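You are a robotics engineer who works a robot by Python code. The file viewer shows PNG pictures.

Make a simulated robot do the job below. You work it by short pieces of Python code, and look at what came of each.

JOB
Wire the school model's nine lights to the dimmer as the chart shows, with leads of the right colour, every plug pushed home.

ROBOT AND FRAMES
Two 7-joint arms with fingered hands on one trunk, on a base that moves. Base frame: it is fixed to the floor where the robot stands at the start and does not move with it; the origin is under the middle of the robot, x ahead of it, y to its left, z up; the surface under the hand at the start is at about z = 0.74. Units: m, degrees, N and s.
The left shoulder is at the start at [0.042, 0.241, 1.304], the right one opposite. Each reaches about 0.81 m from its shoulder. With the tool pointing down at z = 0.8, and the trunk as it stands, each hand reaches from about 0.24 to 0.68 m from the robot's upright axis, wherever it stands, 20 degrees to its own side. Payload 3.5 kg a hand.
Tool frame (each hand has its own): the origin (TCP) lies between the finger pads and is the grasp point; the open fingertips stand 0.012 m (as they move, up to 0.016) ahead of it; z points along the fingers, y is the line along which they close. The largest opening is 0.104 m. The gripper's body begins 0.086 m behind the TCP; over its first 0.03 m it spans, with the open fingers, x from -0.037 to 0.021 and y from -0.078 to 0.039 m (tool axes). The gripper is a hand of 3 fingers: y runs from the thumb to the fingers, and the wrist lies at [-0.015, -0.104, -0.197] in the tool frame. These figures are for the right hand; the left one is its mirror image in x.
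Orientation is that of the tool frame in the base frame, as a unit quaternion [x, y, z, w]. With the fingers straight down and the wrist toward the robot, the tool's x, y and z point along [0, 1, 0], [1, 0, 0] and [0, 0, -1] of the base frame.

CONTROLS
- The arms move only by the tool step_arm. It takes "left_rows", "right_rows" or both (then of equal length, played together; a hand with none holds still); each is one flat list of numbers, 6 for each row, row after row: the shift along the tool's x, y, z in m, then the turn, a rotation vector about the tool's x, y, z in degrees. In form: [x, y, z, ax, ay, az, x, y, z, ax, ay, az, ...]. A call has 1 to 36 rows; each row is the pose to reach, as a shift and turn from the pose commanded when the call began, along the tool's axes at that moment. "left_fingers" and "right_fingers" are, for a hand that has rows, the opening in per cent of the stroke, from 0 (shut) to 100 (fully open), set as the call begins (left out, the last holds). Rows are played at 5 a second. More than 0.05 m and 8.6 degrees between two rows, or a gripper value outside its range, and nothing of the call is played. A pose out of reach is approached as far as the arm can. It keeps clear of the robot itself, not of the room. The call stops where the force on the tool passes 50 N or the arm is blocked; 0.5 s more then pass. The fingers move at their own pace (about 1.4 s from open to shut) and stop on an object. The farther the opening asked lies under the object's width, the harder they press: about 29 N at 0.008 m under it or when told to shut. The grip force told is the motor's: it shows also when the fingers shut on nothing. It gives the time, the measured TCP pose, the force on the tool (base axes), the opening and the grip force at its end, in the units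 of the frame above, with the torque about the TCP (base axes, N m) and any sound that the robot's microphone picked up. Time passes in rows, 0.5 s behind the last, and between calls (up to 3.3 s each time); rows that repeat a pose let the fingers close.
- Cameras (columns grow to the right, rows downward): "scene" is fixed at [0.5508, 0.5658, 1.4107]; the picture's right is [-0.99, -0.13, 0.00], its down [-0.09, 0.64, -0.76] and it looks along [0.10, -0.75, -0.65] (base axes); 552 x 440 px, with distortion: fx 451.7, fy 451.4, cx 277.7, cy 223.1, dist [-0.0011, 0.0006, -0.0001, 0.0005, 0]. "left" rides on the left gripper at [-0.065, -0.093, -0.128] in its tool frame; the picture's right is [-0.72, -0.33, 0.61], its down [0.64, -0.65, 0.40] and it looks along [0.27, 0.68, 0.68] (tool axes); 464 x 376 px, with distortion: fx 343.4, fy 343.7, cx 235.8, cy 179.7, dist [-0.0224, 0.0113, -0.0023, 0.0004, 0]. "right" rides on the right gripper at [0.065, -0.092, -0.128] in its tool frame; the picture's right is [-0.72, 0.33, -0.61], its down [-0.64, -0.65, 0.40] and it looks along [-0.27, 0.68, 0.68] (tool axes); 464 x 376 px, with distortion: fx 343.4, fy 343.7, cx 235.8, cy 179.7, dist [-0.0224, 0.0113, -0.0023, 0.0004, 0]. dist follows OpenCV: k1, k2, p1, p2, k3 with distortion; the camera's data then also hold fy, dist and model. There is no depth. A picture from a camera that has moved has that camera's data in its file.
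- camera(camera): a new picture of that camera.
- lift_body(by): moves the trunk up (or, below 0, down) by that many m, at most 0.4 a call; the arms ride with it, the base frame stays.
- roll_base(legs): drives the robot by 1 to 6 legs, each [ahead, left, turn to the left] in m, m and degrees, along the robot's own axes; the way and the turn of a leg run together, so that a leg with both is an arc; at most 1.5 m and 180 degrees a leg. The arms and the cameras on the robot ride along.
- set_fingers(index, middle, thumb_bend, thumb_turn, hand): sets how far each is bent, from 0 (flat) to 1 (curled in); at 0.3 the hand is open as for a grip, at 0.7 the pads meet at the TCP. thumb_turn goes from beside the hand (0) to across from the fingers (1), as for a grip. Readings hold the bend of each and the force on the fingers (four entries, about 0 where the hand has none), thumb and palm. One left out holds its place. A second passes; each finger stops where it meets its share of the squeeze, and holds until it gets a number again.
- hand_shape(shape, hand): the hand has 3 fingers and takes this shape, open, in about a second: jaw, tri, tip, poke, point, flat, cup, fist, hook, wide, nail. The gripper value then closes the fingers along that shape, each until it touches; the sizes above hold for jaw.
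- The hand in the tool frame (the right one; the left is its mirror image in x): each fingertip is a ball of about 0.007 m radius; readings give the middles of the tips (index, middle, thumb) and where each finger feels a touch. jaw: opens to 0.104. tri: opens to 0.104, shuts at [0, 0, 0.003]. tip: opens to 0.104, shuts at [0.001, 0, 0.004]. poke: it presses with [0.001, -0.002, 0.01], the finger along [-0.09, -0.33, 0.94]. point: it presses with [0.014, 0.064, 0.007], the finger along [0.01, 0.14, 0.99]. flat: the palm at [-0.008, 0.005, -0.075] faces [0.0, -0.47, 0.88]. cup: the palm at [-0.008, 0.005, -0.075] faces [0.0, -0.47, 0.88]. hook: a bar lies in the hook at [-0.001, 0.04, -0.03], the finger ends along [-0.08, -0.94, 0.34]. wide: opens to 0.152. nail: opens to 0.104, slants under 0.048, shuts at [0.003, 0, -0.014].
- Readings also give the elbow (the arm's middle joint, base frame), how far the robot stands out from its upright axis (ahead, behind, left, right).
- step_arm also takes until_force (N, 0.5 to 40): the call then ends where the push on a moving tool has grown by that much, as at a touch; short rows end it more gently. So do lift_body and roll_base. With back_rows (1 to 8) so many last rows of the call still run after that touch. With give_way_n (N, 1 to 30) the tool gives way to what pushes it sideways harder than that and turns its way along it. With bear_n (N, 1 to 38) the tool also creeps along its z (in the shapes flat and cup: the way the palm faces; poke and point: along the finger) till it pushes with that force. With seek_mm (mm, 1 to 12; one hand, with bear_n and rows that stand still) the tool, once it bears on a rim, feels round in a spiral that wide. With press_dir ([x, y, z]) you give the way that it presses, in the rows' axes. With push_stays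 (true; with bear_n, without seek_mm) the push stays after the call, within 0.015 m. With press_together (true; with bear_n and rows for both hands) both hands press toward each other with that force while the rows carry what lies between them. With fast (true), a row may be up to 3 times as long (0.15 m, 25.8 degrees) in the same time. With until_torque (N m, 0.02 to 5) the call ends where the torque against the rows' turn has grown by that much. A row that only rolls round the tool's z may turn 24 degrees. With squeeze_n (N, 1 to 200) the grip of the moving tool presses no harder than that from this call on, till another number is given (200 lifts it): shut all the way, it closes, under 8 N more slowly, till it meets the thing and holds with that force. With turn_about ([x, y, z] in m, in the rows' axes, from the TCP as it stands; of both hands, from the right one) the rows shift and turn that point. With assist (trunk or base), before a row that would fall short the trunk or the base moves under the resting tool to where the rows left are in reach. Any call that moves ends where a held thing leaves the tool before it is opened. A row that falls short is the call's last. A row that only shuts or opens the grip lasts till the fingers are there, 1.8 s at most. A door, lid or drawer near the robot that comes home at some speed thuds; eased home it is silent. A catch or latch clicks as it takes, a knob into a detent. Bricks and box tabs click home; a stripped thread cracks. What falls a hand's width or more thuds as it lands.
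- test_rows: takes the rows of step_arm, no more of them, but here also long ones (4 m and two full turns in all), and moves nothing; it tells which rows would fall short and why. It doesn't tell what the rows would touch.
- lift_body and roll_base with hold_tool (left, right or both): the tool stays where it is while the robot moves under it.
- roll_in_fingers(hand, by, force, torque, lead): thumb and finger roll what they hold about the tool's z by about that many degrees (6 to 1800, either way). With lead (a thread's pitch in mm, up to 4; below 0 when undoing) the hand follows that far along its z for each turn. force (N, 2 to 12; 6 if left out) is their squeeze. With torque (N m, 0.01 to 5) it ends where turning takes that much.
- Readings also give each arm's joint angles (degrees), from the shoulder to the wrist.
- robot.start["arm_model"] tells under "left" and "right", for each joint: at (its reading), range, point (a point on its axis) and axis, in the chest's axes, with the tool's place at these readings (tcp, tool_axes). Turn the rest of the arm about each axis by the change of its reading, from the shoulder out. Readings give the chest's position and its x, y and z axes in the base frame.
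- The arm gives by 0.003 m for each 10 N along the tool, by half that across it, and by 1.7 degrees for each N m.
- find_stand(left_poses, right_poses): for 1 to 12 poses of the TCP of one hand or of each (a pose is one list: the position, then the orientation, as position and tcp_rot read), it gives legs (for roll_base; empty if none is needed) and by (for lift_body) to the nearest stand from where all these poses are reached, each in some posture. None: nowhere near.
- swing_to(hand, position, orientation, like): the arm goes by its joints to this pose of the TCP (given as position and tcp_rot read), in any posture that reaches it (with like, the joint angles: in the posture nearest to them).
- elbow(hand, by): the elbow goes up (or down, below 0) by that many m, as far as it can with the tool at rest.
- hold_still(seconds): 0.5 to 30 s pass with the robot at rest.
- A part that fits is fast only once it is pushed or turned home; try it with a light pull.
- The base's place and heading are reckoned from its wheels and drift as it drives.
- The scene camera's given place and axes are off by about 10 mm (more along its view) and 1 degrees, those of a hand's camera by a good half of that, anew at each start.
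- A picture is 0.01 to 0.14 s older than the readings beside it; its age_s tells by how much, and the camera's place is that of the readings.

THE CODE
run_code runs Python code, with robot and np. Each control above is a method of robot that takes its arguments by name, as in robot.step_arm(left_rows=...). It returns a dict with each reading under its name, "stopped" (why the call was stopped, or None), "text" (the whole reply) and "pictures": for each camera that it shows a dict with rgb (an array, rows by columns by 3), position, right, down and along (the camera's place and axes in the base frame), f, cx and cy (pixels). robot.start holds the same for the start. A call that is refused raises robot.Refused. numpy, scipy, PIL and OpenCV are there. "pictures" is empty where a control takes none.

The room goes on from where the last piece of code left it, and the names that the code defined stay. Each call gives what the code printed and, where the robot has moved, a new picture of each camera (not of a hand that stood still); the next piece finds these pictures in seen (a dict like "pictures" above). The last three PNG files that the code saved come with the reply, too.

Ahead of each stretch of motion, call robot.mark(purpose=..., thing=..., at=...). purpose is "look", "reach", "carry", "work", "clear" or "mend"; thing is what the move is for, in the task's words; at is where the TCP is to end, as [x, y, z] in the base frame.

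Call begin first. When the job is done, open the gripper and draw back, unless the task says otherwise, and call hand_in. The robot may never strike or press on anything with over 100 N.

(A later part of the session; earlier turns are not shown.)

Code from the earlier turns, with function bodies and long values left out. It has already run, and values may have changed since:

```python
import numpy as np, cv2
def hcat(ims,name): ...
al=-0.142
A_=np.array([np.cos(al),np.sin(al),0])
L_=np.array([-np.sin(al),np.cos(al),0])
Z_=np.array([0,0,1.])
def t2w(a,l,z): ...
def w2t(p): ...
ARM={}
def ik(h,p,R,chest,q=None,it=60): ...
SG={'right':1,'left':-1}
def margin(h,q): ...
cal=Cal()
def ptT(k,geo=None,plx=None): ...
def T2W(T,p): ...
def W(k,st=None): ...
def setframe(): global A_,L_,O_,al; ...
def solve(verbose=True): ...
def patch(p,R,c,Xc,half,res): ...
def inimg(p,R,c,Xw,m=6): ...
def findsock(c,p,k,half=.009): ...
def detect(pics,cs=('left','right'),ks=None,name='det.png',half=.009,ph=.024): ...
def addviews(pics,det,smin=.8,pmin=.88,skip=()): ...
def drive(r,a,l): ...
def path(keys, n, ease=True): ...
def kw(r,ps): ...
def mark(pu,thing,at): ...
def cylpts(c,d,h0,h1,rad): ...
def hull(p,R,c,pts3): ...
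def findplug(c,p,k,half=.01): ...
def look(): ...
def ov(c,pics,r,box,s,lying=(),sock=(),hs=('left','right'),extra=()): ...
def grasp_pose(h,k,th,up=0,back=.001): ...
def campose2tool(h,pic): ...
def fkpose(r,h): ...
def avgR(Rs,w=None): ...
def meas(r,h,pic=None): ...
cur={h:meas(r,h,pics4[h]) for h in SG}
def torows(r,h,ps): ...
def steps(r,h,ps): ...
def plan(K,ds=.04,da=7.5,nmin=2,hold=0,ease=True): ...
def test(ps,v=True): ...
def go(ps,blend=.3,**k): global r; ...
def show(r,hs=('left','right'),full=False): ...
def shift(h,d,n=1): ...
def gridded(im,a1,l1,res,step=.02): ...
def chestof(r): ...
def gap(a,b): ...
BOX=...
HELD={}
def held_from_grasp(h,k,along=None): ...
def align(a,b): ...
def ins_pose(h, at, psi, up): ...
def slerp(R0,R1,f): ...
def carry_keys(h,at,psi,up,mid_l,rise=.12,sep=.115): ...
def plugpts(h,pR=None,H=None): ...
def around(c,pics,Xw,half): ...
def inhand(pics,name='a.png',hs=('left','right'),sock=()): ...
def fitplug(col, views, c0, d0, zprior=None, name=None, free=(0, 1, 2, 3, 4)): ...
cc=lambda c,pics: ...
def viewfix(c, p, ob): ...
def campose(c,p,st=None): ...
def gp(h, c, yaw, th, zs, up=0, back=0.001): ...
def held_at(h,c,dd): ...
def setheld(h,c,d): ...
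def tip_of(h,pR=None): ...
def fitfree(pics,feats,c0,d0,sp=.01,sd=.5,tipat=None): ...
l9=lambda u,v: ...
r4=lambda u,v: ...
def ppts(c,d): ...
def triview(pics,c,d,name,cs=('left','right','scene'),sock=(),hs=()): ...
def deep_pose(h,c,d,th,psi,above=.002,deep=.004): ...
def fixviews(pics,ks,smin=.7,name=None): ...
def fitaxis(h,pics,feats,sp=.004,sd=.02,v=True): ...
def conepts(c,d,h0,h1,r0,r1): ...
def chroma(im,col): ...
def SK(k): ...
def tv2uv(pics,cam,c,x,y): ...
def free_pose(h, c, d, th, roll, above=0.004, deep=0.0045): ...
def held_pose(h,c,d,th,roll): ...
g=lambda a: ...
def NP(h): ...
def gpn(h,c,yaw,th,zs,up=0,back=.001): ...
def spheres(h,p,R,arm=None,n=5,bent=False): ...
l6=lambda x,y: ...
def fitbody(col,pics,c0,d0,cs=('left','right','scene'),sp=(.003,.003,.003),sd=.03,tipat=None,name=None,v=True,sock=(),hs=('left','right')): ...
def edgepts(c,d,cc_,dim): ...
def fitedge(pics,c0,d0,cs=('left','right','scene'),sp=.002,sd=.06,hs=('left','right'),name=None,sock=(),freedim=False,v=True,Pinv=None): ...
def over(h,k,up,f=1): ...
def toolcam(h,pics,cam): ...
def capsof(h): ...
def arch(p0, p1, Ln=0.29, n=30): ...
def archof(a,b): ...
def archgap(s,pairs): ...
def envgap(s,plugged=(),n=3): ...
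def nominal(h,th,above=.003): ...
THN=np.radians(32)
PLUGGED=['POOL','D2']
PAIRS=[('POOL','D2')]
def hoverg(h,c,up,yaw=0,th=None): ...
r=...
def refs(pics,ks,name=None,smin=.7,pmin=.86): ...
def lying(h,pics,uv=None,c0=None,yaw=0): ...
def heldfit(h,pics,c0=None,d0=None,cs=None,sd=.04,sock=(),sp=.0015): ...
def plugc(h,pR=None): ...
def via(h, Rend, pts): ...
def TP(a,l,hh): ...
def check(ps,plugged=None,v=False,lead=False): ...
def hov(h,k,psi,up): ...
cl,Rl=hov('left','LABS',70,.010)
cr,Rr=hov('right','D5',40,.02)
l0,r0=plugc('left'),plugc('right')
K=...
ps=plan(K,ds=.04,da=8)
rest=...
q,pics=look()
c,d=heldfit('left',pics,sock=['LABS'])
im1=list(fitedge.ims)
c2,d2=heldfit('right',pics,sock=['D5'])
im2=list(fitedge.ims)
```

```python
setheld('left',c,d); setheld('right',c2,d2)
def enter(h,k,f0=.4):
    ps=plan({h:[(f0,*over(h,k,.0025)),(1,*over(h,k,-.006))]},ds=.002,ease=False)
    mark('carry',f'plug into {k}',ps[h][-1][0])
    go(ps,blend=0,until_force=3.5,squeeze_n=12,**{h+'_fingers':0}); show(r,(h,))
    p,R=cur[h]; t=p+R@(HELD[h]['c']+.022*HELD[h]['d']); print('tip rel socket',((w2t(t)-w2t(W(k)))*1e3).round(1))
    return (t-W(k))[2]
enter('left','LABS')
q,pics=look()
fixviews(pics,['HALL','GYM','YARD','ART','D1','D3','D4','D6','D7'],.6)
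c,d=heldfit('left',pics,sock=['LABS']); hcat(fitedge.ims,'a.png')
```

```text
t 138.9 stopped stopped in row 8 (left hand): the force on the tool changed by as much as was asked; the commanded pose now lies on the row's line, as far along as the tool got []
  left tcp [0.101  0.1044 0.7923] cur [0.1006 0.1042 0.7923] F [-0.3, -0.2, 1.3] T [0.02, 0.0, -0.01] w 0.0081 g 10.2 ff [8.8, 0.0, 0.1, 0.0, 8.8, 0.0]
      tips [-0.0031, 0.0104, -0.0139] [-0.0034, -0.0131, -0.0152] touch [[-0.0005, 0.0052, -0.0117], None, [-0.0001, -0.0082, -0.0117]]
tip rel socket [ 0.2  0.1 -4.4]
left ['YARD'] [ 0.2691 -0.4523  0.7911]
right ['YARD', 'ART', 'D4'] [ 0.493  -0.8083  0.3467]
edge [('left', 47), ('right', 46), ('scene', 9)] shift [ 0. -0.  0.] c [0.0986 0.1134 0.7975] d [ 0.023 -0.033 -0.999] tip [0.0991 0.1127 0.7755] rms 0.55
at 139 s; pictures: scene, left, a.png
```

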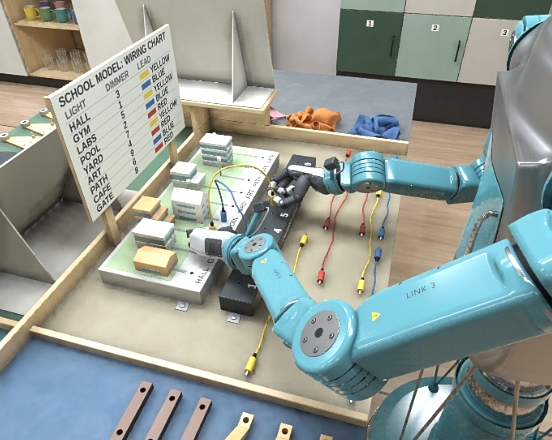

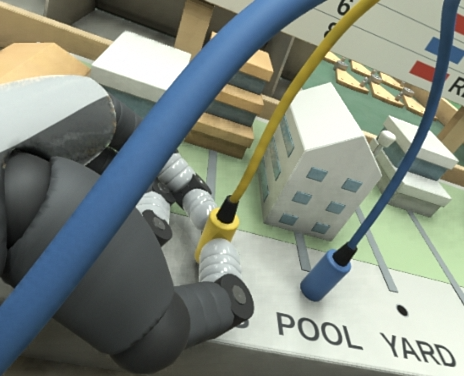

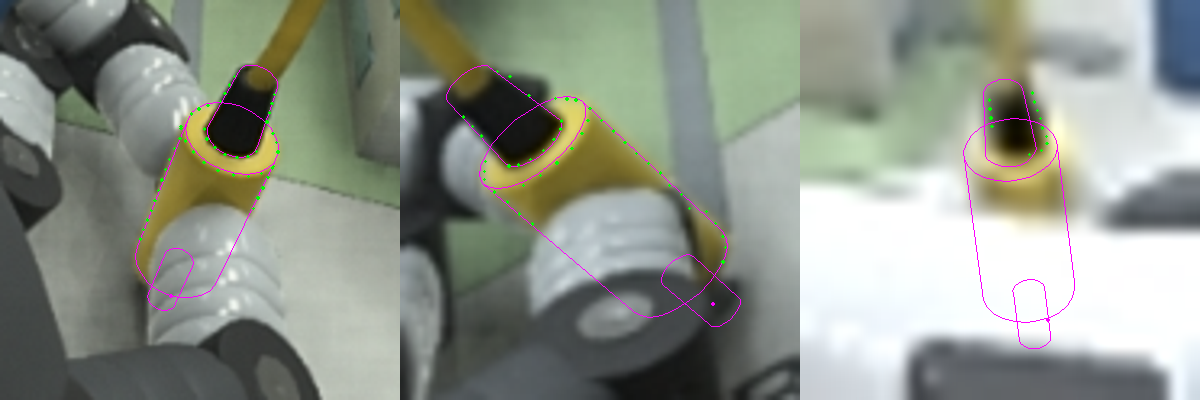

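```python
def press(h,k,F=14,dist=.016,n=8):
    R=cur[h][1]; f=R[:,2].copy(); f[2]=0; f/=np.linalg.norm(f)
    ps={h:shift(h,-dist*Z_-.001*f*dist/.016,n)}
    mark('work',f'press plug home in {k}',ps[h][-1][0])
    go(ps,blend=0,until_force=F,squeeze_n=18,**{h+'_fingers':0}); show(r,(h,))
    return 'snap' in r['text']
def seated(k,pics,name=None,cs=('left','right','scene')):
    c,d=fitedge(pics,W(k)+.0135*Z_,-Z_,cs=cs,name=name,sock=[k]); return c
press('left','LABS')
q,pics=look()
fixviews(pics,['HALL','GYM','YARD','ART','D1','D3','D4','D6','D7'],.6)
seated('LABS',pics,'a.png')
```

```text
!! off by left [ 1.1558 -2.0896  7.2732]
t 140.8 stopped None ['heard: snap']
  left tcp [0.1017 0.1033 0.7836] cur [0.1003 0.1052 0.7763] F [2.0, -0.8, 13.0] T [0.15, -0.03, -0.01] w 0.0075 g 18.4 ff [16.7, 1.6, 0.1, 0.0, 16.1, 0.0]
      tips [-0.0041, 0.0087, -0.0137] [-0.0041, -0.0124, -0.0149] touch [[-0.0016, 0.0049, -0.0099], [0.0177, 0.023, -0.0265], [-0.0028, -0.0078, -0.0118]]
left ['YARD'] [ 0.2695 -0.7774  1.4624]
right ['YARD', 'ART', 'D4'] [-0.2943  0.6981  0.4557]
edge [('left', 51), ('right', 47), ('scene', 21)] shift [ 0.2 -0.2 -0.8] c [0.0972 0.1121 0.7917] d [ 0.001  0.003 -1.   ] tip [0.0972 0.1121 0.7697] rms 0.5
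at 141 s; pictures: scene, left, a.png
```

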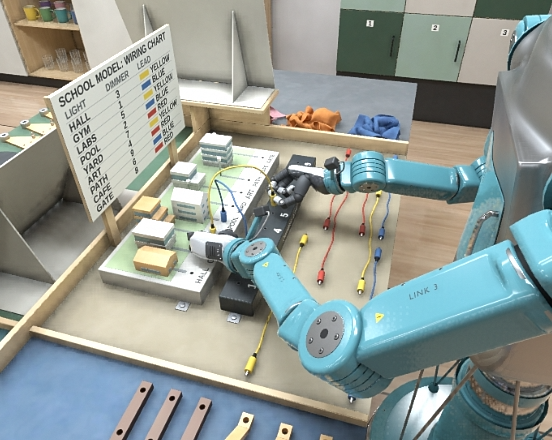

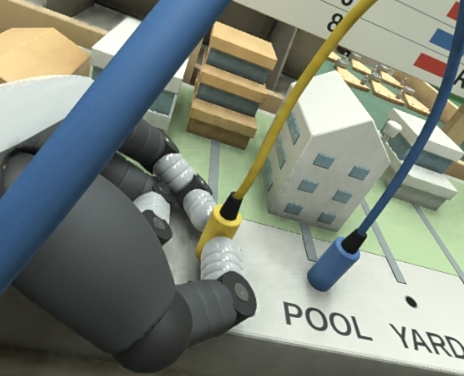

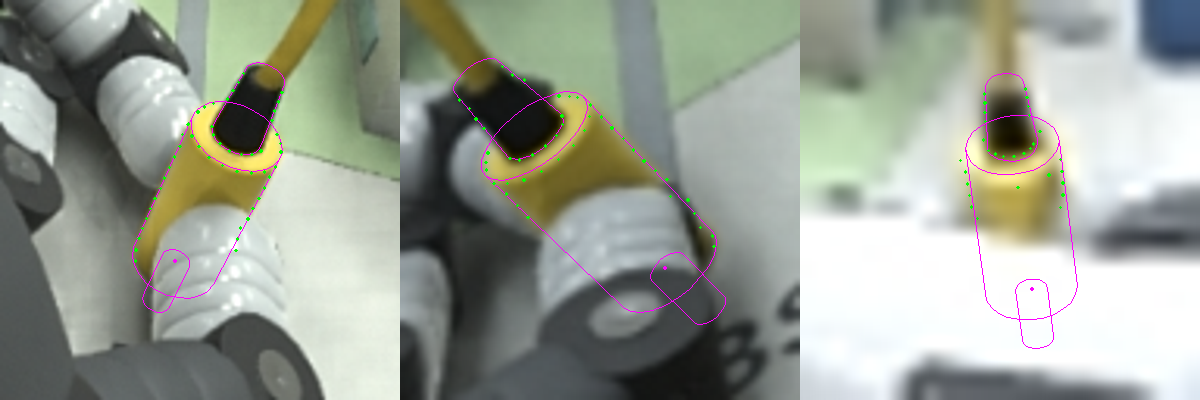

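```python
def tug(h,k,ex=.0027):
    pm=meas(r,h)[0]; Fz=r[h+'_ft_force'][2]
    dz=max(0,pm[2]-cur[h][0][2])+ex
    ps={h:shift(h,dz*Z_,3)}; ps[h].append(ps[h][-1])
    mark('work',f'light pull on plug in {k}',ps[h][-1][0])
    go(ps,blend=0); show(r,(h,))
tug('left','LABS',.0022)
q,pics=look()
fixviews(pics,['HALL','GYM','YARD','ART','D1','D3','D4','D6','D7'],.6)
seated('LABS',pics,'a.png')
c2,d2=heldfit('right',pics,sock=['D5']); hcat(fitedge.ims,'b.png')
```

```text
t 141.8 stopped None []
  left tcp [0.1009 0.1044 0.784 ] cur [0.1003 0.1052 0.7858] F [2.6, -2.0, -1.4] T [-0.03, -0.01, -0.01] w 0.0066 g 17.9 ff [14.9, 0.0, 0.0, 0.0, 14.3, 0.0]
      tips [-0.0035, 0.0098, -0.0132] [-0.0027, -0.0127, -0.0151] touch [[-0.0015, 0.0043, -0.0099], None, [-0.0023, -0.0082, -0.0106]]
left ['YARD'] [ 0.2585 -0.179   0.4303]
right ['YARD', 'ART', 'D4'] [-0.4028  0.2187  0.3081]
edge [('left', 47), ('right', 48), ('scene', 15)] shift [ 0.4 -0.3 -1.3] c [0.0974 0.112  0.7911] d [ 0.008  0.006 -1.   ] tip [0.0976 0.1121 0.7691] rms 0.54 
edge [('right', 39), ('scene', 34)] shift [-0.  0. -0.] c [-0.0014  0.0003  0.8166] d [-0.031 -0.053 -0.998] tip [-0.0021 -0.0008  0.7946] rms 0.35
at 142 s; pictures: scene, a.png, b.png
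```

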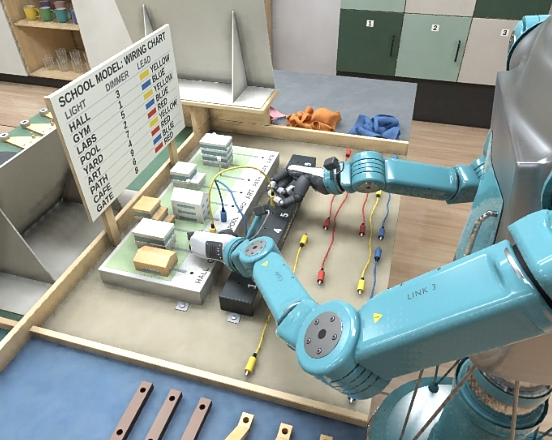

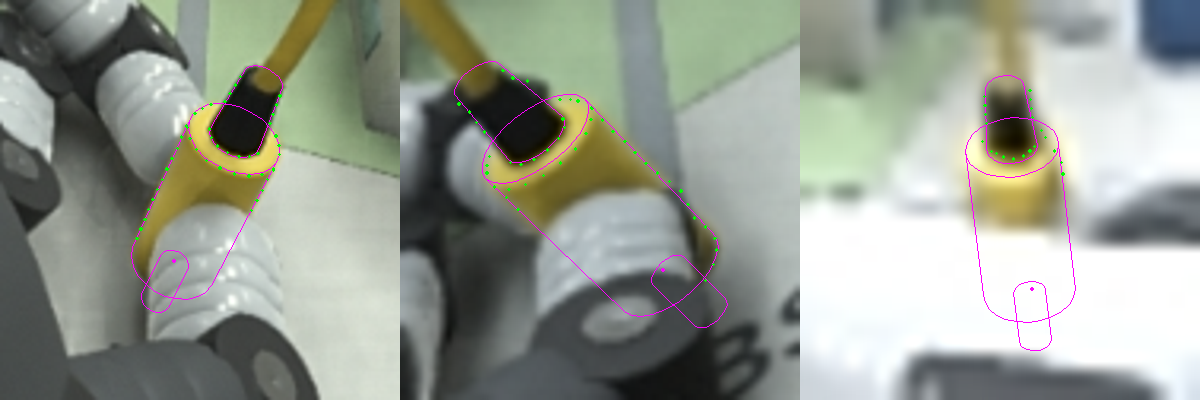

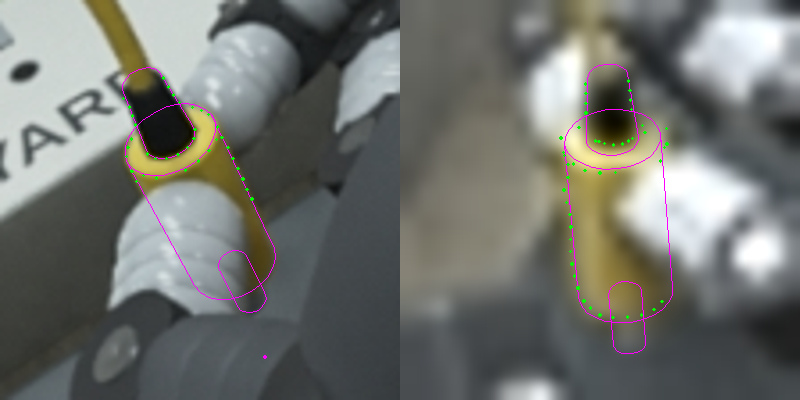

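```python
setheld('right',c2,d2)
enter('right','D5',.6)
q,pics=look()
fixviews(pics,['HALL','GYM','YARD','ART','D1','D3','D4','D6','D7'],.6)
c2,d2=heldfit('right',pics,sock=['D5']); hcat(fitedge.ims,'b.png')
```

```text
t 144.7 stopped stopped in row 11 (right hand): the force on the tool changed by as much as was asked; the commanded pose now lies on the row's line, as far along as the tool got []
  right tcp [0.0068 0.0033 0.7968] cur [0.007  0.0034 0.7968] F [2.0, -0.7, 1.5] T [-0.02, -0.01, 0.02] w 0.0064 g 10.6 ff [10.8, 0.0, 0.0, 0.0, 9.1, 0.0]
      tips [0.0025, 0.0102, -0.0131] [0.0026, -0.0126, -0.015] touch [[0.0017, 0.0054, -0.0087], None, [0.0023, -0.0079, -0.012]]
tip rel socket [-0.  -0.2 -2.1]
left ['YARD'] [ 0.0998 -0.7014  1.0921]
right ['YARD', 'ART', 'D4'] [ 0.8888 -0.3396 -0.0072]
edge [('right', 37), ('scene', 30)] shift [ 0.1 -0.  -0. ] c [ 0.0003 -0.0008  0.7984] d [ 0.046  0.023 -0.999] tip [ 0.0013 -0.0003  0.7765] rms 0.34
at 145 s; pictures: scene, right, b.png
```

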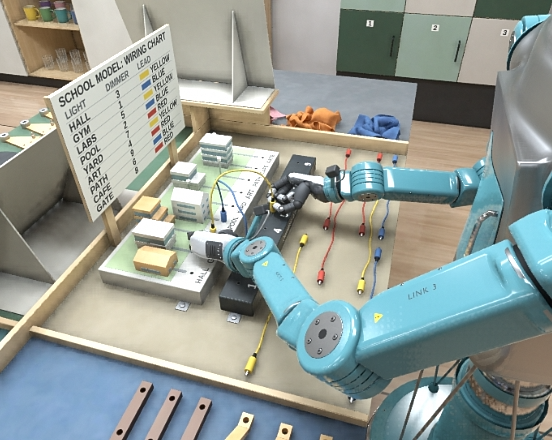

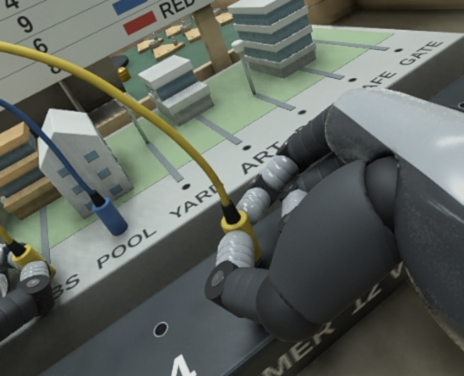

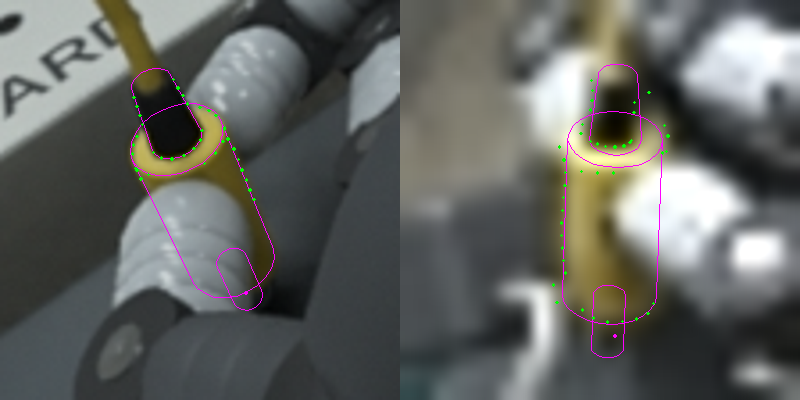

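```python
press('right','D5')
q,pics=look()
fixviews(pics,['HALL','GYM','YARD','ART','D1','D3','D4','D6','D7'],.6)
seated('D5',pics,'a.png')
```

```text
!! off by right [0.9345 0.7445 4.0517]
t 146.8 stopped None []
  right tcp [0.0071 0.0036 0.7849] cur [0.0063 0.0028 0.7808] F [4.4, -1.5, 8.5] T [-0.04, 0.05, 0.02] w 0.007 g 17.5 ff [16.7, 0.1, 0.0, 0.0, 14.8, 0.1]
      tips [0.0025, 0.0102, -0.0131] [0.0045, -0.0132, -0.0166] touch [[0.0006, 0.0045, -0.0085], None, [0.0032, -0.0065, -0.0108]]
left ['YARD'] [ 0.1006 -0.7019  1.0924]
right ['YARD', 'ART', 'D4'] [-0.4805 -0.7431 -1.0094]
edge [('right', 49), ('scene', 28)] shift [-0.4 -1.2  1. ] c [-0.0003 -0.0013  0.7934] d [ 0.054  0.045 -0.998] tip [ 0.0009 -0.0003  0.7715] rms 0.45
at 147 s; pictures: scene, right, a.png
```

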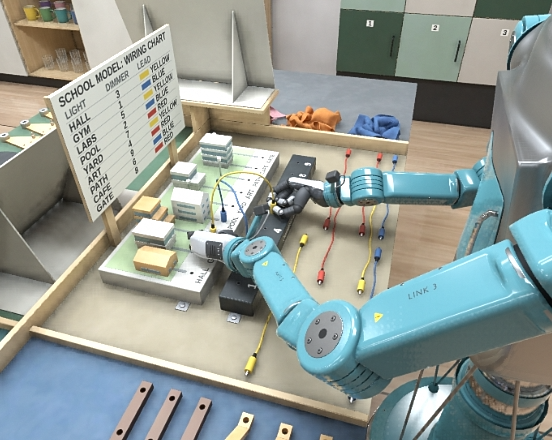

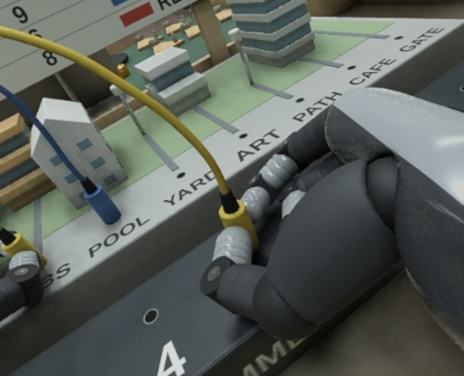

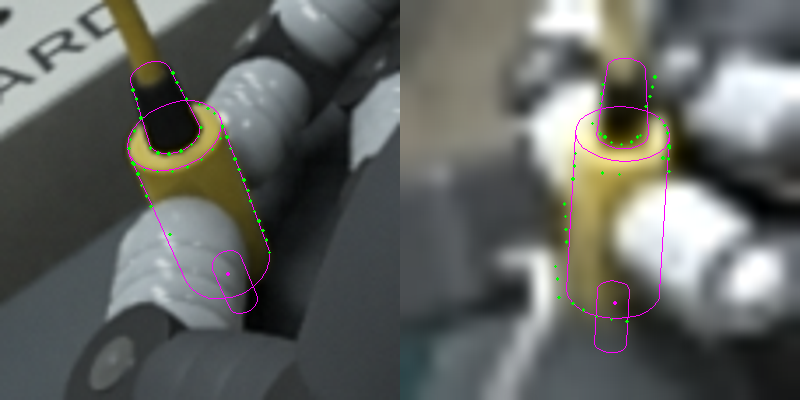

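```python
F=np.array(r['right_ft_force']); print(F@A_,F@L_,F[2],np.degrees(al))
def press2(h,k,dz=.005,F=10,n=4,kl=.0004):
    Fv=np.array(r[h+'_ft_force']); lat=np.r_[Fv[:2],0]*kl
    p,R=cur[h]; ps={h:[(p+lat*min(1,(i+1)/2)-dz*Z_*(i+1)/n,R) for i in range(n)]}
    mark('work',f'press plug home in {k}',ps[h][-1][0])
    go(ps,blend=0,until_force=F,squeeze_n=22,**{h+'_fingers':0}); show(r,(h,))
    return 'snap' in r['text']
press2('right','D5')
q,pics=look()
fixviews(pics,['HALL','GYM','YARD','ART','D1','D3','D4','D6','D7'],.6)
seated('D5',pics,'a.png')
```

```text
4.565827670087075 -0.8736233095947188 8.5 -7.992685996877568
!! off by right [-0.6989  0.7242  6.6026]
t 148.3 stopped None ['heard: snap']
  right tcp [0.0073 0.003  0.7824] cur [0.0081 0.0024 0.7758] F [0.3, 1.7, 12.6] T [-0.24, 0.15, -0.04] w 0.0059 g 22.0 ff [19.0, 6.1, 0.1, 0.0, 21.3, 0.0]
      tips [0.0046, 0.0091, -0.013] [0.0051, -0.0131, -0.0152] touch [[0.0023, 0.0053, -0.0095], [-0.0184, 0.0231, -0.0277], [0.004, -0.0088, -0.011]]
left ['YARD'] [0.6694 0.1805 0.2198]
right ['YARD', 'ART', 'D4'] [-0.1377 -0.6732  0.0622]
edge [('right', 50), ('scene', 26)] shift [-0.2 -0.1 -0.2] c [-0.0002 -0.0001  0.7922] d [ 0.002  0.011 -1.   ] tip [-0.0001  0.0001  0.7702] rms 0.5
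at 148 s; pictures: scene, a.png
```

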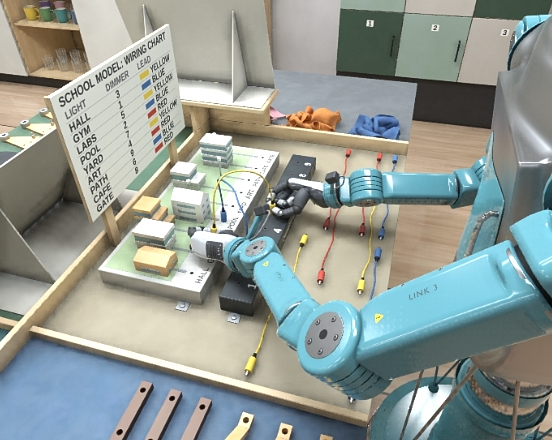

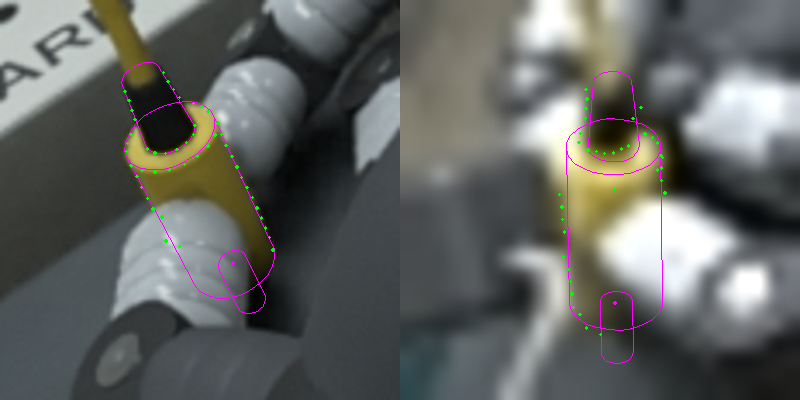

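```python
tug('right','D5',.003)
q,pics=look()
fixviews(pics,['HALL','GYM','YARD','ART','D1','D3','D4','D6','D7'],.6)
seated('D5',pics,'a.png')
PLUGGED+=['LABS','D5']; PAIRS.append(('LABS','D5')); cal.used=list(PLUGGED); print(cal.lying)
cal.lying=[k for k in cal.lying if not k.startswith('Y2')]; print(cal.lying)
```

```text
t 149.3 stopped None []
  right tcp [0.0072 0.0044 0.7844] cur [0.0081 0.0024 0.7854] F [1.1, 1.9, -1.5] T [0.0, -0.01, -0.03] w 0.0055 g 22.4 ff [18.7, 0.0, 0.1, 0.1, 21.5, 0.0]
      tips [0.0041, 0.0091, -0.0129] [0.0023, -0.0127, -0.0146] touch [[0.0009, 0.0045, -0.0091], None, [0.0021, -0.0079, -0.011]]
left ['YARD'] [1.0246 0.4478 0.0674]
right ['YARD', 'ART', 'D4'] [ 0.8869 -1.5496  0.0633]
edge [('right', 44), ('scene', 30)] shift [ 0.6 -0.  -0.8] c [0.0006 0.0001 0.7916] d [ 0.045 -0.027 -0.999] tip [ 0.0016 -0.0005  0.7697] rms 0.4 
['Y1L', 'Y1R', 'B2L', 'B2R', 'R1L', 'R1R', 'Y3L', 'Y3R', 'R2L', 'R2R', 'R3L', 'R3R', 'B3L', 'B3R']
['Y1L', 'Y1R', 'B2L', 'B2R', 'R1L', 'R1R', 'Y3L', 'Y3R', 'R2L', 'R2R', 'R3L', 'R3R', 'B3L', 'B3R']
at 149 s; pictures: scene, a.png
```

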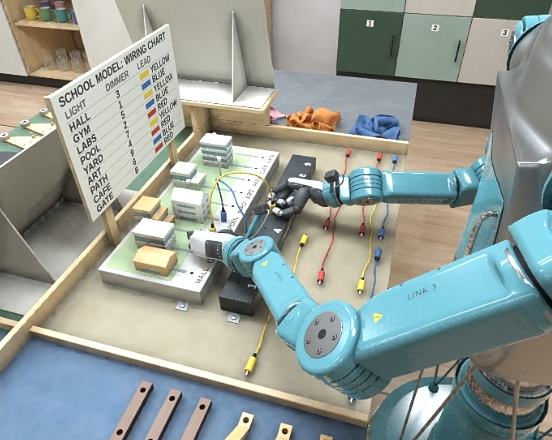

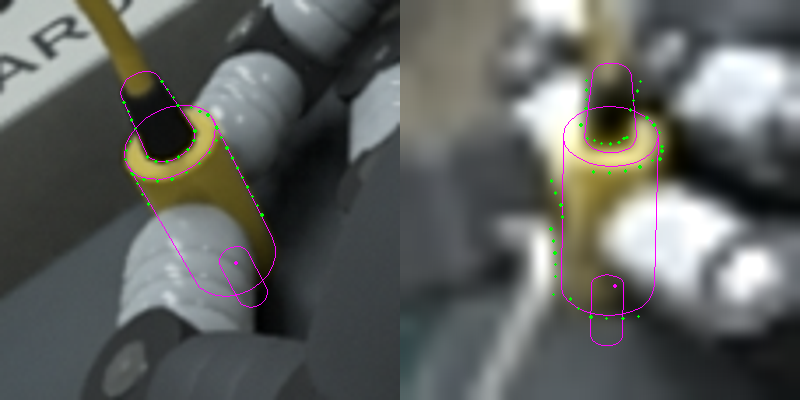

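```python
DL=.111
def away(h,goal,mid=None,u=(.13,.3,.6),f=.4,back=.035):
    p,R=cur[h]; p1=p-back*R[:,2]
    pm=(p1+goal[0])/2+.03*Z_ if mid is None else mid
    return [(u[0],p,R),(u[1],p1,R),(u[2],pm,slerp(R,goal[1],f)),(1,*goal)]
G={'left':hoverg('left',W('B2L')-DL*L_,.06),'right':hoverg('right',W('B2R')-DL*L_,.06)}
K={'left':away('left',G['left'],mid=t2w(-.02,.235,.86),f=.3),'right':away('right',G['right'],mid=t2w(-.11,-.06,.85))}
ps=plan(K,ds=.04,da=8)
check(ps); test(ps)
for h in ps: print(h,np.round([w2t(p) for p,R in ps[h][::3]],3).tolist())
```

```text
26 rows; hand gap 0.051 joint margin -49.8
    left env [((-0.002, 0), 'LABS'), ((0.003, 0), 'box1'), ((0.01, 0), 'D2')] arch [((0.005, 0), 'POOL'), ((0.014, 5), 'LABS')]
    right env [((-0.004, 0), 'D5'), ((0.003, 0), 'box0'), ((0.04, 0), 'box1')] arch [((0.013, 5), 'LABS'), ((0.107, 0), 'POOL')]
26 rows: left hand would fall short: row 23, 24, 25, 26 (row 23: the arm would meet the robot's body; short by 0.018 m and 5.0 degrees; the last pose is in reach with the trunk moved by 0.1 m; with assist the robot looks for a place from which the rows are in reach)
right hand would fall short: row 16, 17, 18, 19, 20, 21, 22, 23, 24, 25, 26 (row 16: joint 4 at its end (1 is at the shoulder); short by 0.014 m and 6.0 degrees; the last pose is in reach with the trunk moved by 0.05 m; with assist the robot looks for a place from which the rows are in reach)
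left fingertips at the last pose, as now bent (base frame): [[0.487, 0.068, 0.808], [0.473, 0.057, 0.852], [0.464, 0.071, 0.81]]
right fingertips at the last pose, as now bent (base frame): [[0.44, -0.252, 0.809], [0.431, -0.237, 0.855], [0.419, -0.248, 0.812]]
left [[0.1, 0.105, 0.786], [0.1, 0.105, 0.786], [0.097, 0.116, 0.792], [0.08, 0.15, 0.812], [0.025, 0.207, 0.848], [-0.04, 0.242, 0.859], [-0.109, 0.258, 0.85], [-0.177, 0.265, 0.83], [-0.232, 0.262, 0.806]]
right [[0.008, 0.002, 0.785], [0.008, 0.002, 0.785], [-0.0, -0.006, 0.792], [-0.028, -0.025, 0.811], [-0.075, -0.049, 0.84], [-0.125, -0.063, 0.85], [-0.17, -0.072, 0.841], [-0.209, -0.079, 0.825], [-0.238, -0.083, 0.805]]
at 149 s; pictures: scene
```

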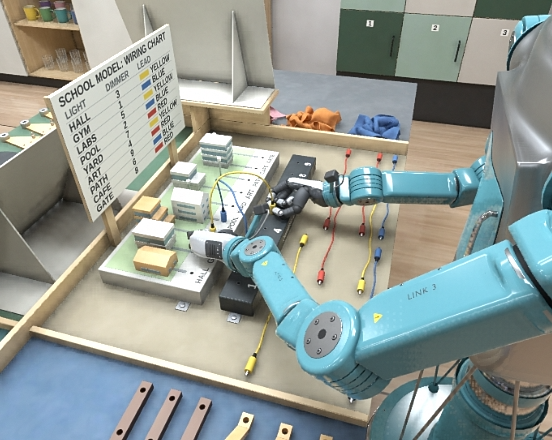

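```python
ch=chestof(r); print(w2t(ch[0]),ch[1].round(3)); print(r['robot x, y, heading'], [k for k in r if 'stands' in k or 'out' in k]); print(r['text'][-1500:])
print({h:np.degrees(ARM[h]['rng']).round().tolist() for h in SG})
```

```text
[-0.4687  0.1685  1.1653] [[ 0.978  0.134  0.161]
 [-0.132  0.991 -0.022]
 [-0.162 -0.     0.987]]
[0.187, 0.0283, -7.9] ["right joints allow a turn about the tool's z of", 'stands out']
t: 149.3
left_position: [0.7991, -0.1233, 0.7866]
left_tcp_rot: [0.543, 0.666, -0.321, 0.398]
left_ft_force: [0.1, -0.5, 2.5]
left_wrist_torque: [0.01, 0.01, 0.0]
left_width: 0.0063
left_gripper_force: 18.4
left_shape: nail
left_bend: [0.74, 1.0, 0.5, 1.0]
left_finger forces: [16.3, 0.1, 0.0, 0.0, 15.6, 0.0]
left_fingertips: [[-0.003, 0.0095, -0.0136], [0.0092, -0.0014, -0.0585], [-0.0027, -0.013, -0.0152]]
left_touch: [[0.0001, 0.0043, -0.0097], -, [0.0016, -0.0079, -0.0097]]
left_joint angles: [54.9, 10.9, -76.8, 65.1, -20.5, -24.6, 148.9]
left_elbow: [0.5175, 0.258, 0.9559]
right_position: [0.6925, -0.2082, 0.7848]
right_tcp_rot: [0.828, 0.234, 0.487, -0.148]
right_ft_force: [1.1, 1.9, -1.5]
right_wrist_torque: [0.0, -0.01, -0.03]
right_width: 0.0055
right_gripper_force: 22.4
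right_shape: nail
right_bend: [0.75, 1.0, 0.5, 1.0]
right_finger forces: [18.7, 0.0, 0.1, 0.1, 21.5, 0.0]
right_fingertips: [[0.0041, 0.0091, -0.0129], [-0.0085, -0.0022, -0.0594], [0.0023, -0.0127, -0.0146]]
right_touch: [[0.0009, 0.0045, -0.0091], -, [0.0021, -0.0079, -0.011]]
right_joint angles: [1.9, 13.2, -18.4, 107.7, -25.2, -36.5, 111.2]
right_elbow: [0.2112, -0.2776, 0.8653]
right joints allow a turn about the tool's z of: [150.0, -310.0]
trunk travel left (down, up): [-0.26, 0.494]
robot x, y, heading: [0.187, 0.0283, -7.9]
stands out: [0.671, 0.24, 0.342, 0.363]
chest position: [0.2441, 0.02, 1.1653]
chest axes: [[0.9779, -0.1324, -0.162], [0.1341, 0.991, -0.0001], [0.1606, -0.0216, 0.9868]]
{'right': [[-66.0, 170.0], [-23.0, 147.0], [-147.0, 147.0], [2.0, 144.0], [-164.0, 164.0], [-115.0, 115.0], [-172.0, 172.0]], 'left': [[-66.0, 170.0], [-23.0, 147.0], [-147.0, 147.0], [2.0, 144.0], [-164.0, 164.0], [-115.0, 115.0], [-172.0, 172.0]]}
at 149 s; pictures: none, as the robot has not moved
```

```python
def bestik(h,p,R,ch,seeds):
    best=(-1e9,None,None)
    for q0 in seeds:
        q,e,pts=ik(h,p,R,ch,q0,it=50); m=margin(h,q).min() if e<.002 else -e*1e3
        if m>best[0]: best=(m,q,pts)
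    return best
SEED={'left':[np.radians([10,25,-30,110,-20,-50,100]),np.radians([55,11,-77,65,-20,-25,149])],'right':[np.radians([2,20,-20,110,-20,-45,100]),np.radians([-8,41,-25,137,-17,-85,44])]}
for h in SG: HELD[h]=nominal(h,THN)
def scan(tasks,l,As=(-.47,-.5,-.53,-.56),Zs=(1.165,1.21,1.25)):
    for z in Zs:
        for a in As:
            chh=(t2w(a,l,z),ch[1]); print(z,a,[ (nm,round(bestik(h,p,R,chh,SEED[h])[0])) for nm,h,(p,R) in tasks])
tasks=[('L.h','left',hoverg('left',W('B2L'),.05)),('L.g','left',hoverg('left',W('B2L'),0)),('R.h','right',hoverg('right',W('B2R'),.05)),('R.g','right',hoverg('right',W('B2R'),0)),
('GYM','left',ins_pose('left',W('GYM'),58,-.009)),('D1','right',ins_pose('right',W('D1'),3,-.009)),('HALL','left',ins_pose('left',W('HALL'),58,-.009)),('D3','right',ins_pose('right',W('D3'),32,-.009))]
scan(tasks,.28)
```

```text
1.165 -0.47 [('L.h', 14), ('L.g', 19), ('R.h', 0), ('R.g', 9), ('GYM', 14), ('D1', 9), ('HALL', 22), ('D3', 27)]
1.165 -0.5 [('L.h', 14), ('L.g', 19), ('R.h', 3), ('R.g', 12), ('GYM', 10), ('D1', 9), ('HALL', 20), ('D3', 27)]
1.165 -0.53 [('L.h', 14), ('L.g', 19), ('R.h', 7), ('R.g', 16), ('GYM', 2), ('D1', 8), ('HALL', 16), ('D3', 26)]
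1.165 -0.56 [('L.h', 14), ('L.g', 19), ('R.h', 11), ('R.g', 19), ('GYM', -43), ('D1', 6), ('HALL', 7), ('D3', 26)]
1.21 -0.47 [('L.h', 19), ('L.g', 23), ('R.h', 8), ('R.g', 19), ('GYM', 8), ('D1', 9), ('HALL', 17), ('D3', 24)]
1.21 -0.5 [('L.h', 18), ('L.g', 23), ('R.h', 11), ('R.g', 21), ('GYM', -4), ('D1', 8), ('HALL', 13), ('D3', 23)]
1.21 -0.53 [('L.h', 19), ('L.g', 23), ('R.h', 15), ('R.g', 24), ('GYM', -29), ('D1', 6), ('HALL', 6), ('D3', 23)]
1.21 -0.56 [('L.h', 19), ('L.g', 22), ('R.h', 19), ('R.g', 28), ('GYM', -47), ('D1', 3), ('HALL', -26), ('D3', 22)]
1.25 -0.47 [('L.h', 22), ('L.g', 25), ('R.h', 17), ('R.g', 28), ('GYM', -41), ('D1', 3), ('HALL', 10), ('D3', 19)]
1.25 -0.5 [('L.h', 22), ('L.g', 25), ('R.h', 19), ('R.g', 30), ('GYM', -43), ('D1', 0), ('HALL', -39), ('D3', 19)]
1.25 -0.53 [('L.h', 22), ('L.g', 25), ('R.h', 22), ('R.g', 33), ('GYM', -52), ('D1', -14), ('HALL', -68), ('D3', 19)]
1.25 -0.56 [('L.h', 21), ('L.g', 25), ('R.h', 26), ('R.g', 37), ('GYM', -67), ('D1', -34), ('HALL', -68), ('D3', 18)]
at 149 s; pictures: none, as the robot has not moved
```

```python
def trypick(L,Rr,da=0,dl=0,dz=0,up=.045,midL=None,midR=None,v=True):
    sh=-da*A_-dl*L_-dz*Z_
    G={h:hoverg(h,W(k),up) for h,k in(('left',L),('right',Rr))}; G={h:(p+sh,R) for h,(p,R) in G.items()}
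    K={'left':away('left',G['left'],mid=midL,f=.3),'right':away('right',G['right'],mid=midR)}
    ps=plan(K,ds=.04,da=8)
    ps2={h:ps[h]+[(ps[h][-1][0]-up*Z_*i/3,ps[h][-1][1]) for i in(1,2,3)] for h in ps}
    print(da,dl,dz,end=' '); t=robot.test_rows(**kw(None,ps2)); print(len(ps2['left']),[x[:230] for x in t['text'].split('\n') if 'fingertips' not in x])
    return ps
for da,dl,dz in[(0,0,0),(0,0,.03),(-.03,0,0),(-.05,0,0),(-.03,.111,.02),(-.06,.111,0),(0,.111,.06)]:
    trypick('B2L','B2R',da,dl,dz,midL=t2w(-.02,.26,.85),midR=t2w(-.1,-.03,.83))
```

```text
0 0 0 29 ["left hand would fall short: row 25, 26, 27, 28, 29 (row 25: the arm would meet the robot's body; short by 0.013 m and 3.0 degrees; another posture of the arm reaches the last pose; with assist the robot looks for a place from whic", "right hand would fall short: row 22, 23, 24, 25, 26, 27, 28, 29 (row 22: the arm would meet the robot's body; short by 0.004 m and 1.0 degrees; the last pose is in reach with the trunk moved by 0.05 m; with assist the robot looks "]
0 0 0.03 29 ["left hand would fall short: row 26 (row 26: the arm would meet the robot's body; short by 0.015 m and 3.0 degrees; another posture of the arm reaches the last pose; with assist the robot looks for a place from which the rows are i", "right hand would fall short: row 23, 24, 25, 26, 27, 28, 29 (row 23: the arm would meet the robot's body; short by 0.015 m and 4.0 degrees; the last pose is in reach with the trunk moved by 0.05 m; with assist the robot looks for "]
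-0.03 0 0 29 ["right hand would fall short: row 24, 25, 26, 27, 28, 29 (row 24: the arm would meet the robot's body; short by 0.006 m and 2.0 degrees; another posture of the arm reaches the last pose; with assist the robot looks for a place from"]
-0.05 0 0 29 ['every row is in reach']
-0.03 0.111 0.02 29 ["left hand would fall short: row 25, 26, 27, 28 (row 25: the arm would meet the robot's body; short by 0.013 m and 3.0 degrees; another posture of the arm reaches the last pose; with assist the robot looks for a place from which th"]
-0.06 0.111 0 29 ['every row is in reach']
0 0.111 0.06 29 ["left hand would fall short: row 24, 25, 26, 27, 28, 29 (row 24: the arm would meet the robot's body; short by 0.021 m and 4.0 degrees; another posture of the arm reaches the last pose; with assist the robot looks for a place from "]
at 149 s; pictures: scene
```

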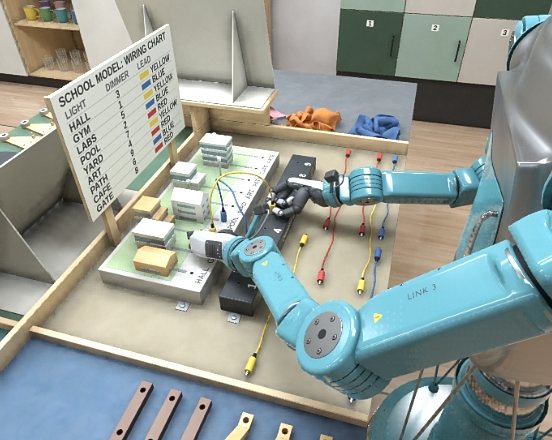

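```python
def scanins(h,k,psis,a,l,z=1.165,plugged=None,pairs=None):
    plugged=PLUGGED if plugged is None else plugged; pairs=PAIRS if pairs is None else pairs
    chh=(t2w(a,l,z),chestof(r)[1])
    for psi in psis:
        p,R=ins_pose(h,W(k),psi,-.009); m,q,pts=bestik(h,p,R,chh,SEED[h]); s=spheres(h,p,R,pts)
        print(h,k,psi,'margin',round(m),np.degrees(q).round(),envgap(s,plugged,4),sorted(archgap(s,pairs))[:2])
print(BOX)
for l in(.28,.24):
    print(l); scanins('left','GYM',(35,45,52,58,65),-.53,l); scanins('right','D1',(-5,0,6,12,20),-.53,l)
```

```text
[(-0.042, 0.024, -0.267, 0.267, 0.778), (0.061, 0.28, -0.267, 0.267, 0.778), (0.138, 0.21, 0.2, 0.25, 0.83), (0.169, 0.25, 0.14, 0.195, 0.84), (0.2, 0.28, 0.085, 0.14, 0.84), (0.138, 0.21, 0.03, 0.082, 0.862), (0.2, 0.28, -0.085, -0.03, 0.84), (0.168, 0.18, -0.118, -0.106, 0.835), (0.168, 0.24, -0.195, -0.143, 0.865), (0.198, 0.21, -0.006, 0.006, 0.835), (-0.28, 0.35, -0.44, -0.405, 0.79), (-0.28, 0.35, 0.394, 0.41, 0.762), (-0.28, 0.35, -0.5, 0.6, 0.74)]
0.28
left GYM 35 margin -75 [ 60. -23. -56.  17. -43. -47. 164.] [(0.004, 'box1'), (0.013, 'D2'), (0.022, 'box2'), (0.026, 'box0')] [(0.002, 'POOL'), (0.038, 'LABS')]
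left GYM 45 margin -54 [ 61. -23. -52.  12. -51. -33. 164.] [(0.004, 'box1'), (0.016, 'box2'), (0.017, 'D2'), (0.025, 'box0')] [(0.01, 'POOL'), (0.043, 'LABS')]
left GYM 52 margin -24 [ 61. -23. -53.  12. -50. -25. 163.] [(0.004, 'box1'), (0.011, 'box2'), (0.022, 'D2'), (0.025, 'box0')] [(0.014, 'POOL'), (0.047, 'LABS')]
left GYM 58 margin 2 [ 58. -21. -45.  21. -47. -19. 147.] [(0.004, 'box1'), (0.006, 'box2'), (0.026, 'box0'), (0.026, 'D2')] [(0.019, 'POOL'), (0.049, 'LABS')]
left GYM 65 margin 4 [ 58. -19. -40.  21. -36. -10. 128.] [(0.001, 'box2'), (0.004, 'box1'), (0.027, 'box0'), (0.031, 'D2')] [(0.026, 'POOL'), (0.051, 'LABS')]
right D1 -5 margin 3 [ 36. -20. -38.  54. -63. -87. 162.] [(0.004, 'box0'), (0.012, 'D2'), (0.042, 'box12'), (0.059, 'box1')] [(0.02, 'POOL'), (0.126, 'LABS')]
right D1 0 margin 6 [ 32. -17. -38.  61. -63. -83. 157.] [(0.004, 'box0'), (0.009, 'D2'), (0.042, 'box12'), (0.06, 'box1')] [(0.016, 'POOL'), (0.124, 'LABS')]
right D1 6 margin 9 [ 29. -14. -38.  68. -62. -78. 152.] [(0.004, 'box0'), (0.005, 'D2'), (0.042, 'box12'), (0.058, 'box1')] [(0.011, 'POOL'), (0.121, 'LABS')]
right D1 12 margin 12 [ 26. -11. -37.  74. -61. -72. 147.] [(-0.0, 'D2'), (0.004, 'box0'), (0.042, 'box12'), (0.055, 'box1')] [(0.007, 'POOL'), (0.116, 'LABS')]
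right D1 20 margin 15 [ 22.  -8. -35.  80. -58. -64. 139.] [(-0.006, 'D2'), (0.004, 'box0'), (0.042, 'box12'), (0.051, 'box1')] [(0.002, 'POOL'), (0.11, 'LABS')]
0.24
left GYM 35 margin -36 [ 60. -23. -57.  14. -45. -43. 167.] [(0.004, 'box1'), (0.013, 'D2'), (0.022, 'box2'), (0.026, 'box0')] [(0.002, 'POOL'), (0.038, 'LABS')]
left GYM 45 margin 7 [ 52. -16. -48.  35. -44. -37. 148.] [(0.004, 'box1'), (0.016, 'box2'), (0.017, 'D2'), (0.025, 'box0')] [(0.01, 'POOL'), (0.043, 'LABS')]
left GYM 52 margin 10 [ 51. -13. -45.  39. -38. -30. 137.] [(0.004, 'box1'), (0.011, 'box2'), (0.022, 'D2'), (0.025, 'box0')] [(0.014, 'POOL'), (0.047, 'LABS')]
left GYM 58 margin 13 [ 51. -10. -45.  41. -29. -24. 127.] [(0.004, 'box1'), (0.006, 'box2'), (0.026, 'box0'), (0.026, 'D2')] [(0.019, 'POOL'), (0.049, 'LABS')]
left GYM 65 margin 16 [ 53.  -7. -50.  40. -13. -17. 116.] [(0.001, 'box2'), (0.004, 'box1'), (0.027, 'box0'), (0.031, 'D2')] [(0.026, 'POOL'), (0.051, 'LABS')]
right D1 -5 margin -18 [ 44. -23. -46.  39. -54. -90. 171.] [(0.004, 'box0'), (0.012, 'D2'), (0.042, 'box12'), (0.059, 'box1')] [(0.02, 'POOL'), (0.126, 'LABS')]
right D1 0 margin 1 [ 38. -22. -42.  49. -60. -86. 164.] [(0.004, 'box0'), (0.009, 'D2'), (0.042, 'box12'), (0.06, 'box1')] [(0.016, 'POOL'), (0.124, 'LABS')]
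right D1 6 margin 5 [ 34. -18. -42.  58. -61. -81. 158.] [(0.004, 'box0'), (0.005, 'D2'), (0.042, 'box12'), (0.058, 'box1')] [(0.011, 'POOL'), (0.121, 'LABS')]
right D1 12 margin 8 [ 30. -15. -42.  65. -61. -76. 152.] [(-0.0, 'D2'), (0.004, 'box0'), (0.042, 'box12'), (0.055, 'box1')] [(0.007, 'POOL'), (0.116, 'LABS')]
right D1 20 margin 12 [ 26. -11. -40.  73. -59. -68. 144.] [(-0.006, 'D2'), (0.004, 'box0'), (0.042, 'box12'), (0.051, 'box1')] [(0.002, 'POOL'), (0.11, 'LABS')]
at 149 s; pictures: none, as the robot has not moved
```

```python
ps=trypick('B2L','B2R',-.06,.035,0,up=.05,midL=t2w(-.01,.25,.855),midR=t2w(-.095,-.04,.83))
check(ps)
for h in ps: print(h,np.round([w2t(p) for p,R in ps[h][::3]],3).tolist())
def detail(ps,h,keys=None):
    ch=chestof(r); q=np.radians(r[h+'_joint angles'])
    for i,(p,R) in enumerate(ps[h]):
        q,e,pts=ik(h,p,R,ch,q,it=25); s=spheres(h,p,R,pts); print(i,envgap(s,PLUGGED,3),sorted(archgap(s,PAIRS))[:2])
detail({'left':ps['left'][:14]},'left')
```

```text
-0.06 0.035 0 29 ['every row is in reach']
26 rows; hand gap 0.051 joint margin -32.1
    left env [((-0.002, 0), 'LABS'), ((0.003, 0), 'box1'), ((0.01, 0), 'D2')] arch [((0.005, 0), 'POOL'), ((0.014, 5), 'LABS')]
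    right env [((-0.004, 0), 'D5'), ((0.003, 0), 'box0'), ((0.04, 0), 'box1')] arch [((0.013, 5), 'LABS'), ((0.107, 0), 'POOL')]
left [[0.1, 0.105, 0.786], [0.1, 0.105, 0.786], [0.097, 0.116, 0.792], [0.081, 0.15, 0.812], [0.03, 0.212, 0.844], [-0.027, 0.263, 0.854], [-0.083, 0.298, 0.843], [-0.135, 0.321, 0.821], [-0.175, 0.334, 0.797]]
right [[0.008, 0.002, 0.785], [0.008, 0.002, 0.785], [-0.0, -0.006, 0.792], [-0.027, -0.022, 0.808], [-0.068, -0.035, 0.825], [-0.106, -0.041, 0.83], [-0.137, -0.036, 0.822], [-0.163, -0.024, 0.809], [-0.181, -0.011, 0.794]]
0 [(-0.002, 'LABS'), (0.003, 'box1'), (0.01, 'D2')] [(0.005, 'POOL'), (0.015, 'LABS')]
1 [(-0.002, 'LABS'), (0.003, 'box1'), (0.01, 'D2')] [(0.005, 'POOL'), (0.015, 'LABS')]
2 [(-0.002, 'LABS'), (0.003, 'box1'), (0.01, 'D2')] [(0.005, 'POOL'), (0.015, 'LABS')]
3 [(-0.002, 'LABS'), (0.003, 'box1'), (0.01, 'D2')] [(0.005, 'POOL'), (0.015, 'LABS')]
4 [(-0.001, 'LABS'), (0.004, 'box1'), (0.01, 'D2')] [(0.005, 'POOL'), (0.015, 'LABS')]
5 [(-0.0, 'LABS'), (0.006, 'box1'), (0.014, 'D2')] [(0.008, 'POOL'), (0.014, 'LABS')]
6 [(0.005, 'LABS'), (0.01, 'box1'), (0.023, 'D2')] [(0.014, 'LABS'), (0.015, 'POOL')]
7 [(0.014, 'LABS'), (0.015, 'box1'), (0.023, 'D2')] [(0.015, 'POOL'), (0.019, 'LABS')]
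8 [(0.019, 'box2'), (0.022, 'box1'), (0.022, 'D2')] [(0.016, 'POOL'), (0.029, 'LABS')]
9 [(0.019, 'box2'), (0.021, 'D2'), (0.032, 'box1')] [(0.014, 'POOL'), (0.043, 'LABS')]
10 [(0.025, 'D2'), (0.034, 'box2'), (0.046, 'box1')] [(0.014, 'POOL'), (0.064, 'LABS')]
11 [(0.031, 'D2'), (0.055, 'box2'), (0.058, 'box0')] [(0.02, 'POOL'), (0.089, 'LABS')]
12 [(0.051, 'D2'), (0.069, 'box0'), (0.073, 'box1')] [(0.04, 'POOL'), (0.117, 'LABS')]
13 [(0.073, 'D2'), (0.078, 'box0'), (0.085, 'box1')] [(0.062, 'POOL'), (0.143, 'LABS')]
at 149 s; pictures: scene
```

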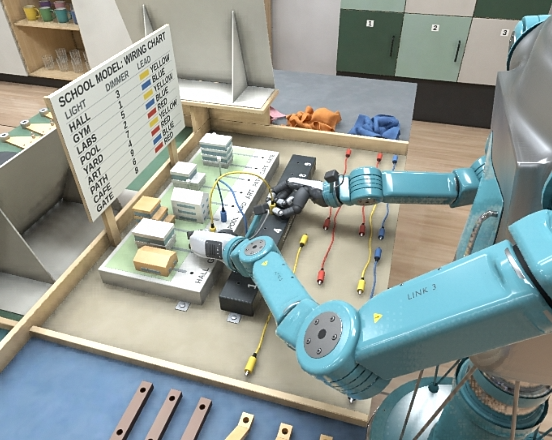

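```python
mark('clear','let go of yellow lead and draw back',ps['left'][-1][0])
go(ps,left_fingers=20,right_fingers=20); show(r,full=True)
x,y,hd=r['robot x, y, heading']; b=w2t(np.array([x,y,0])); print('base',b)
```

```text
t 155.8 stopped None []
  left tcp [-0.1862  0.3359  0.7892] cur [-0.1855  0.3364  0.7896] F [0.7, 0.7, 0.0] T [0.02, 0.02, 0.0] w 0.0204 g 0.0 ff [0.0, 0.0, 0.0, 0.0, 0.0, 0.0]
      tips [-0.002, 0.0182, -0.013] [-0.0036, -0.019, -0.0153] touch None
      q [84.7, 15.8, -125.3, 128.6, 35.2, -115.4, 111.5] elbow [-0.169  0.472  1.07 ]
  right tcp [-0.1851 -0.0077  0.7904] cur [-0.1848 -0.0078  0.79  ] F [-0.2, 1.1, 0.2] T [0.0, -0.01, 0.02] w 0.0212 g 0.2 ff [0.0, 0.0, 0.0, 0.0, 0.0, 0.0]
      tips [0.0034, 0.0182, -0.0143] [0.0027, -0.0183, -0.015] touch None
      q [14.8, 20.5, -57.3, 130.4, -35.0, -114.6, 32.3] elbow [-0.404 -0.151  0.875]
base [-0.5264  0.1687  0.    ]
at 156 s; pictures: scene, right, left
```

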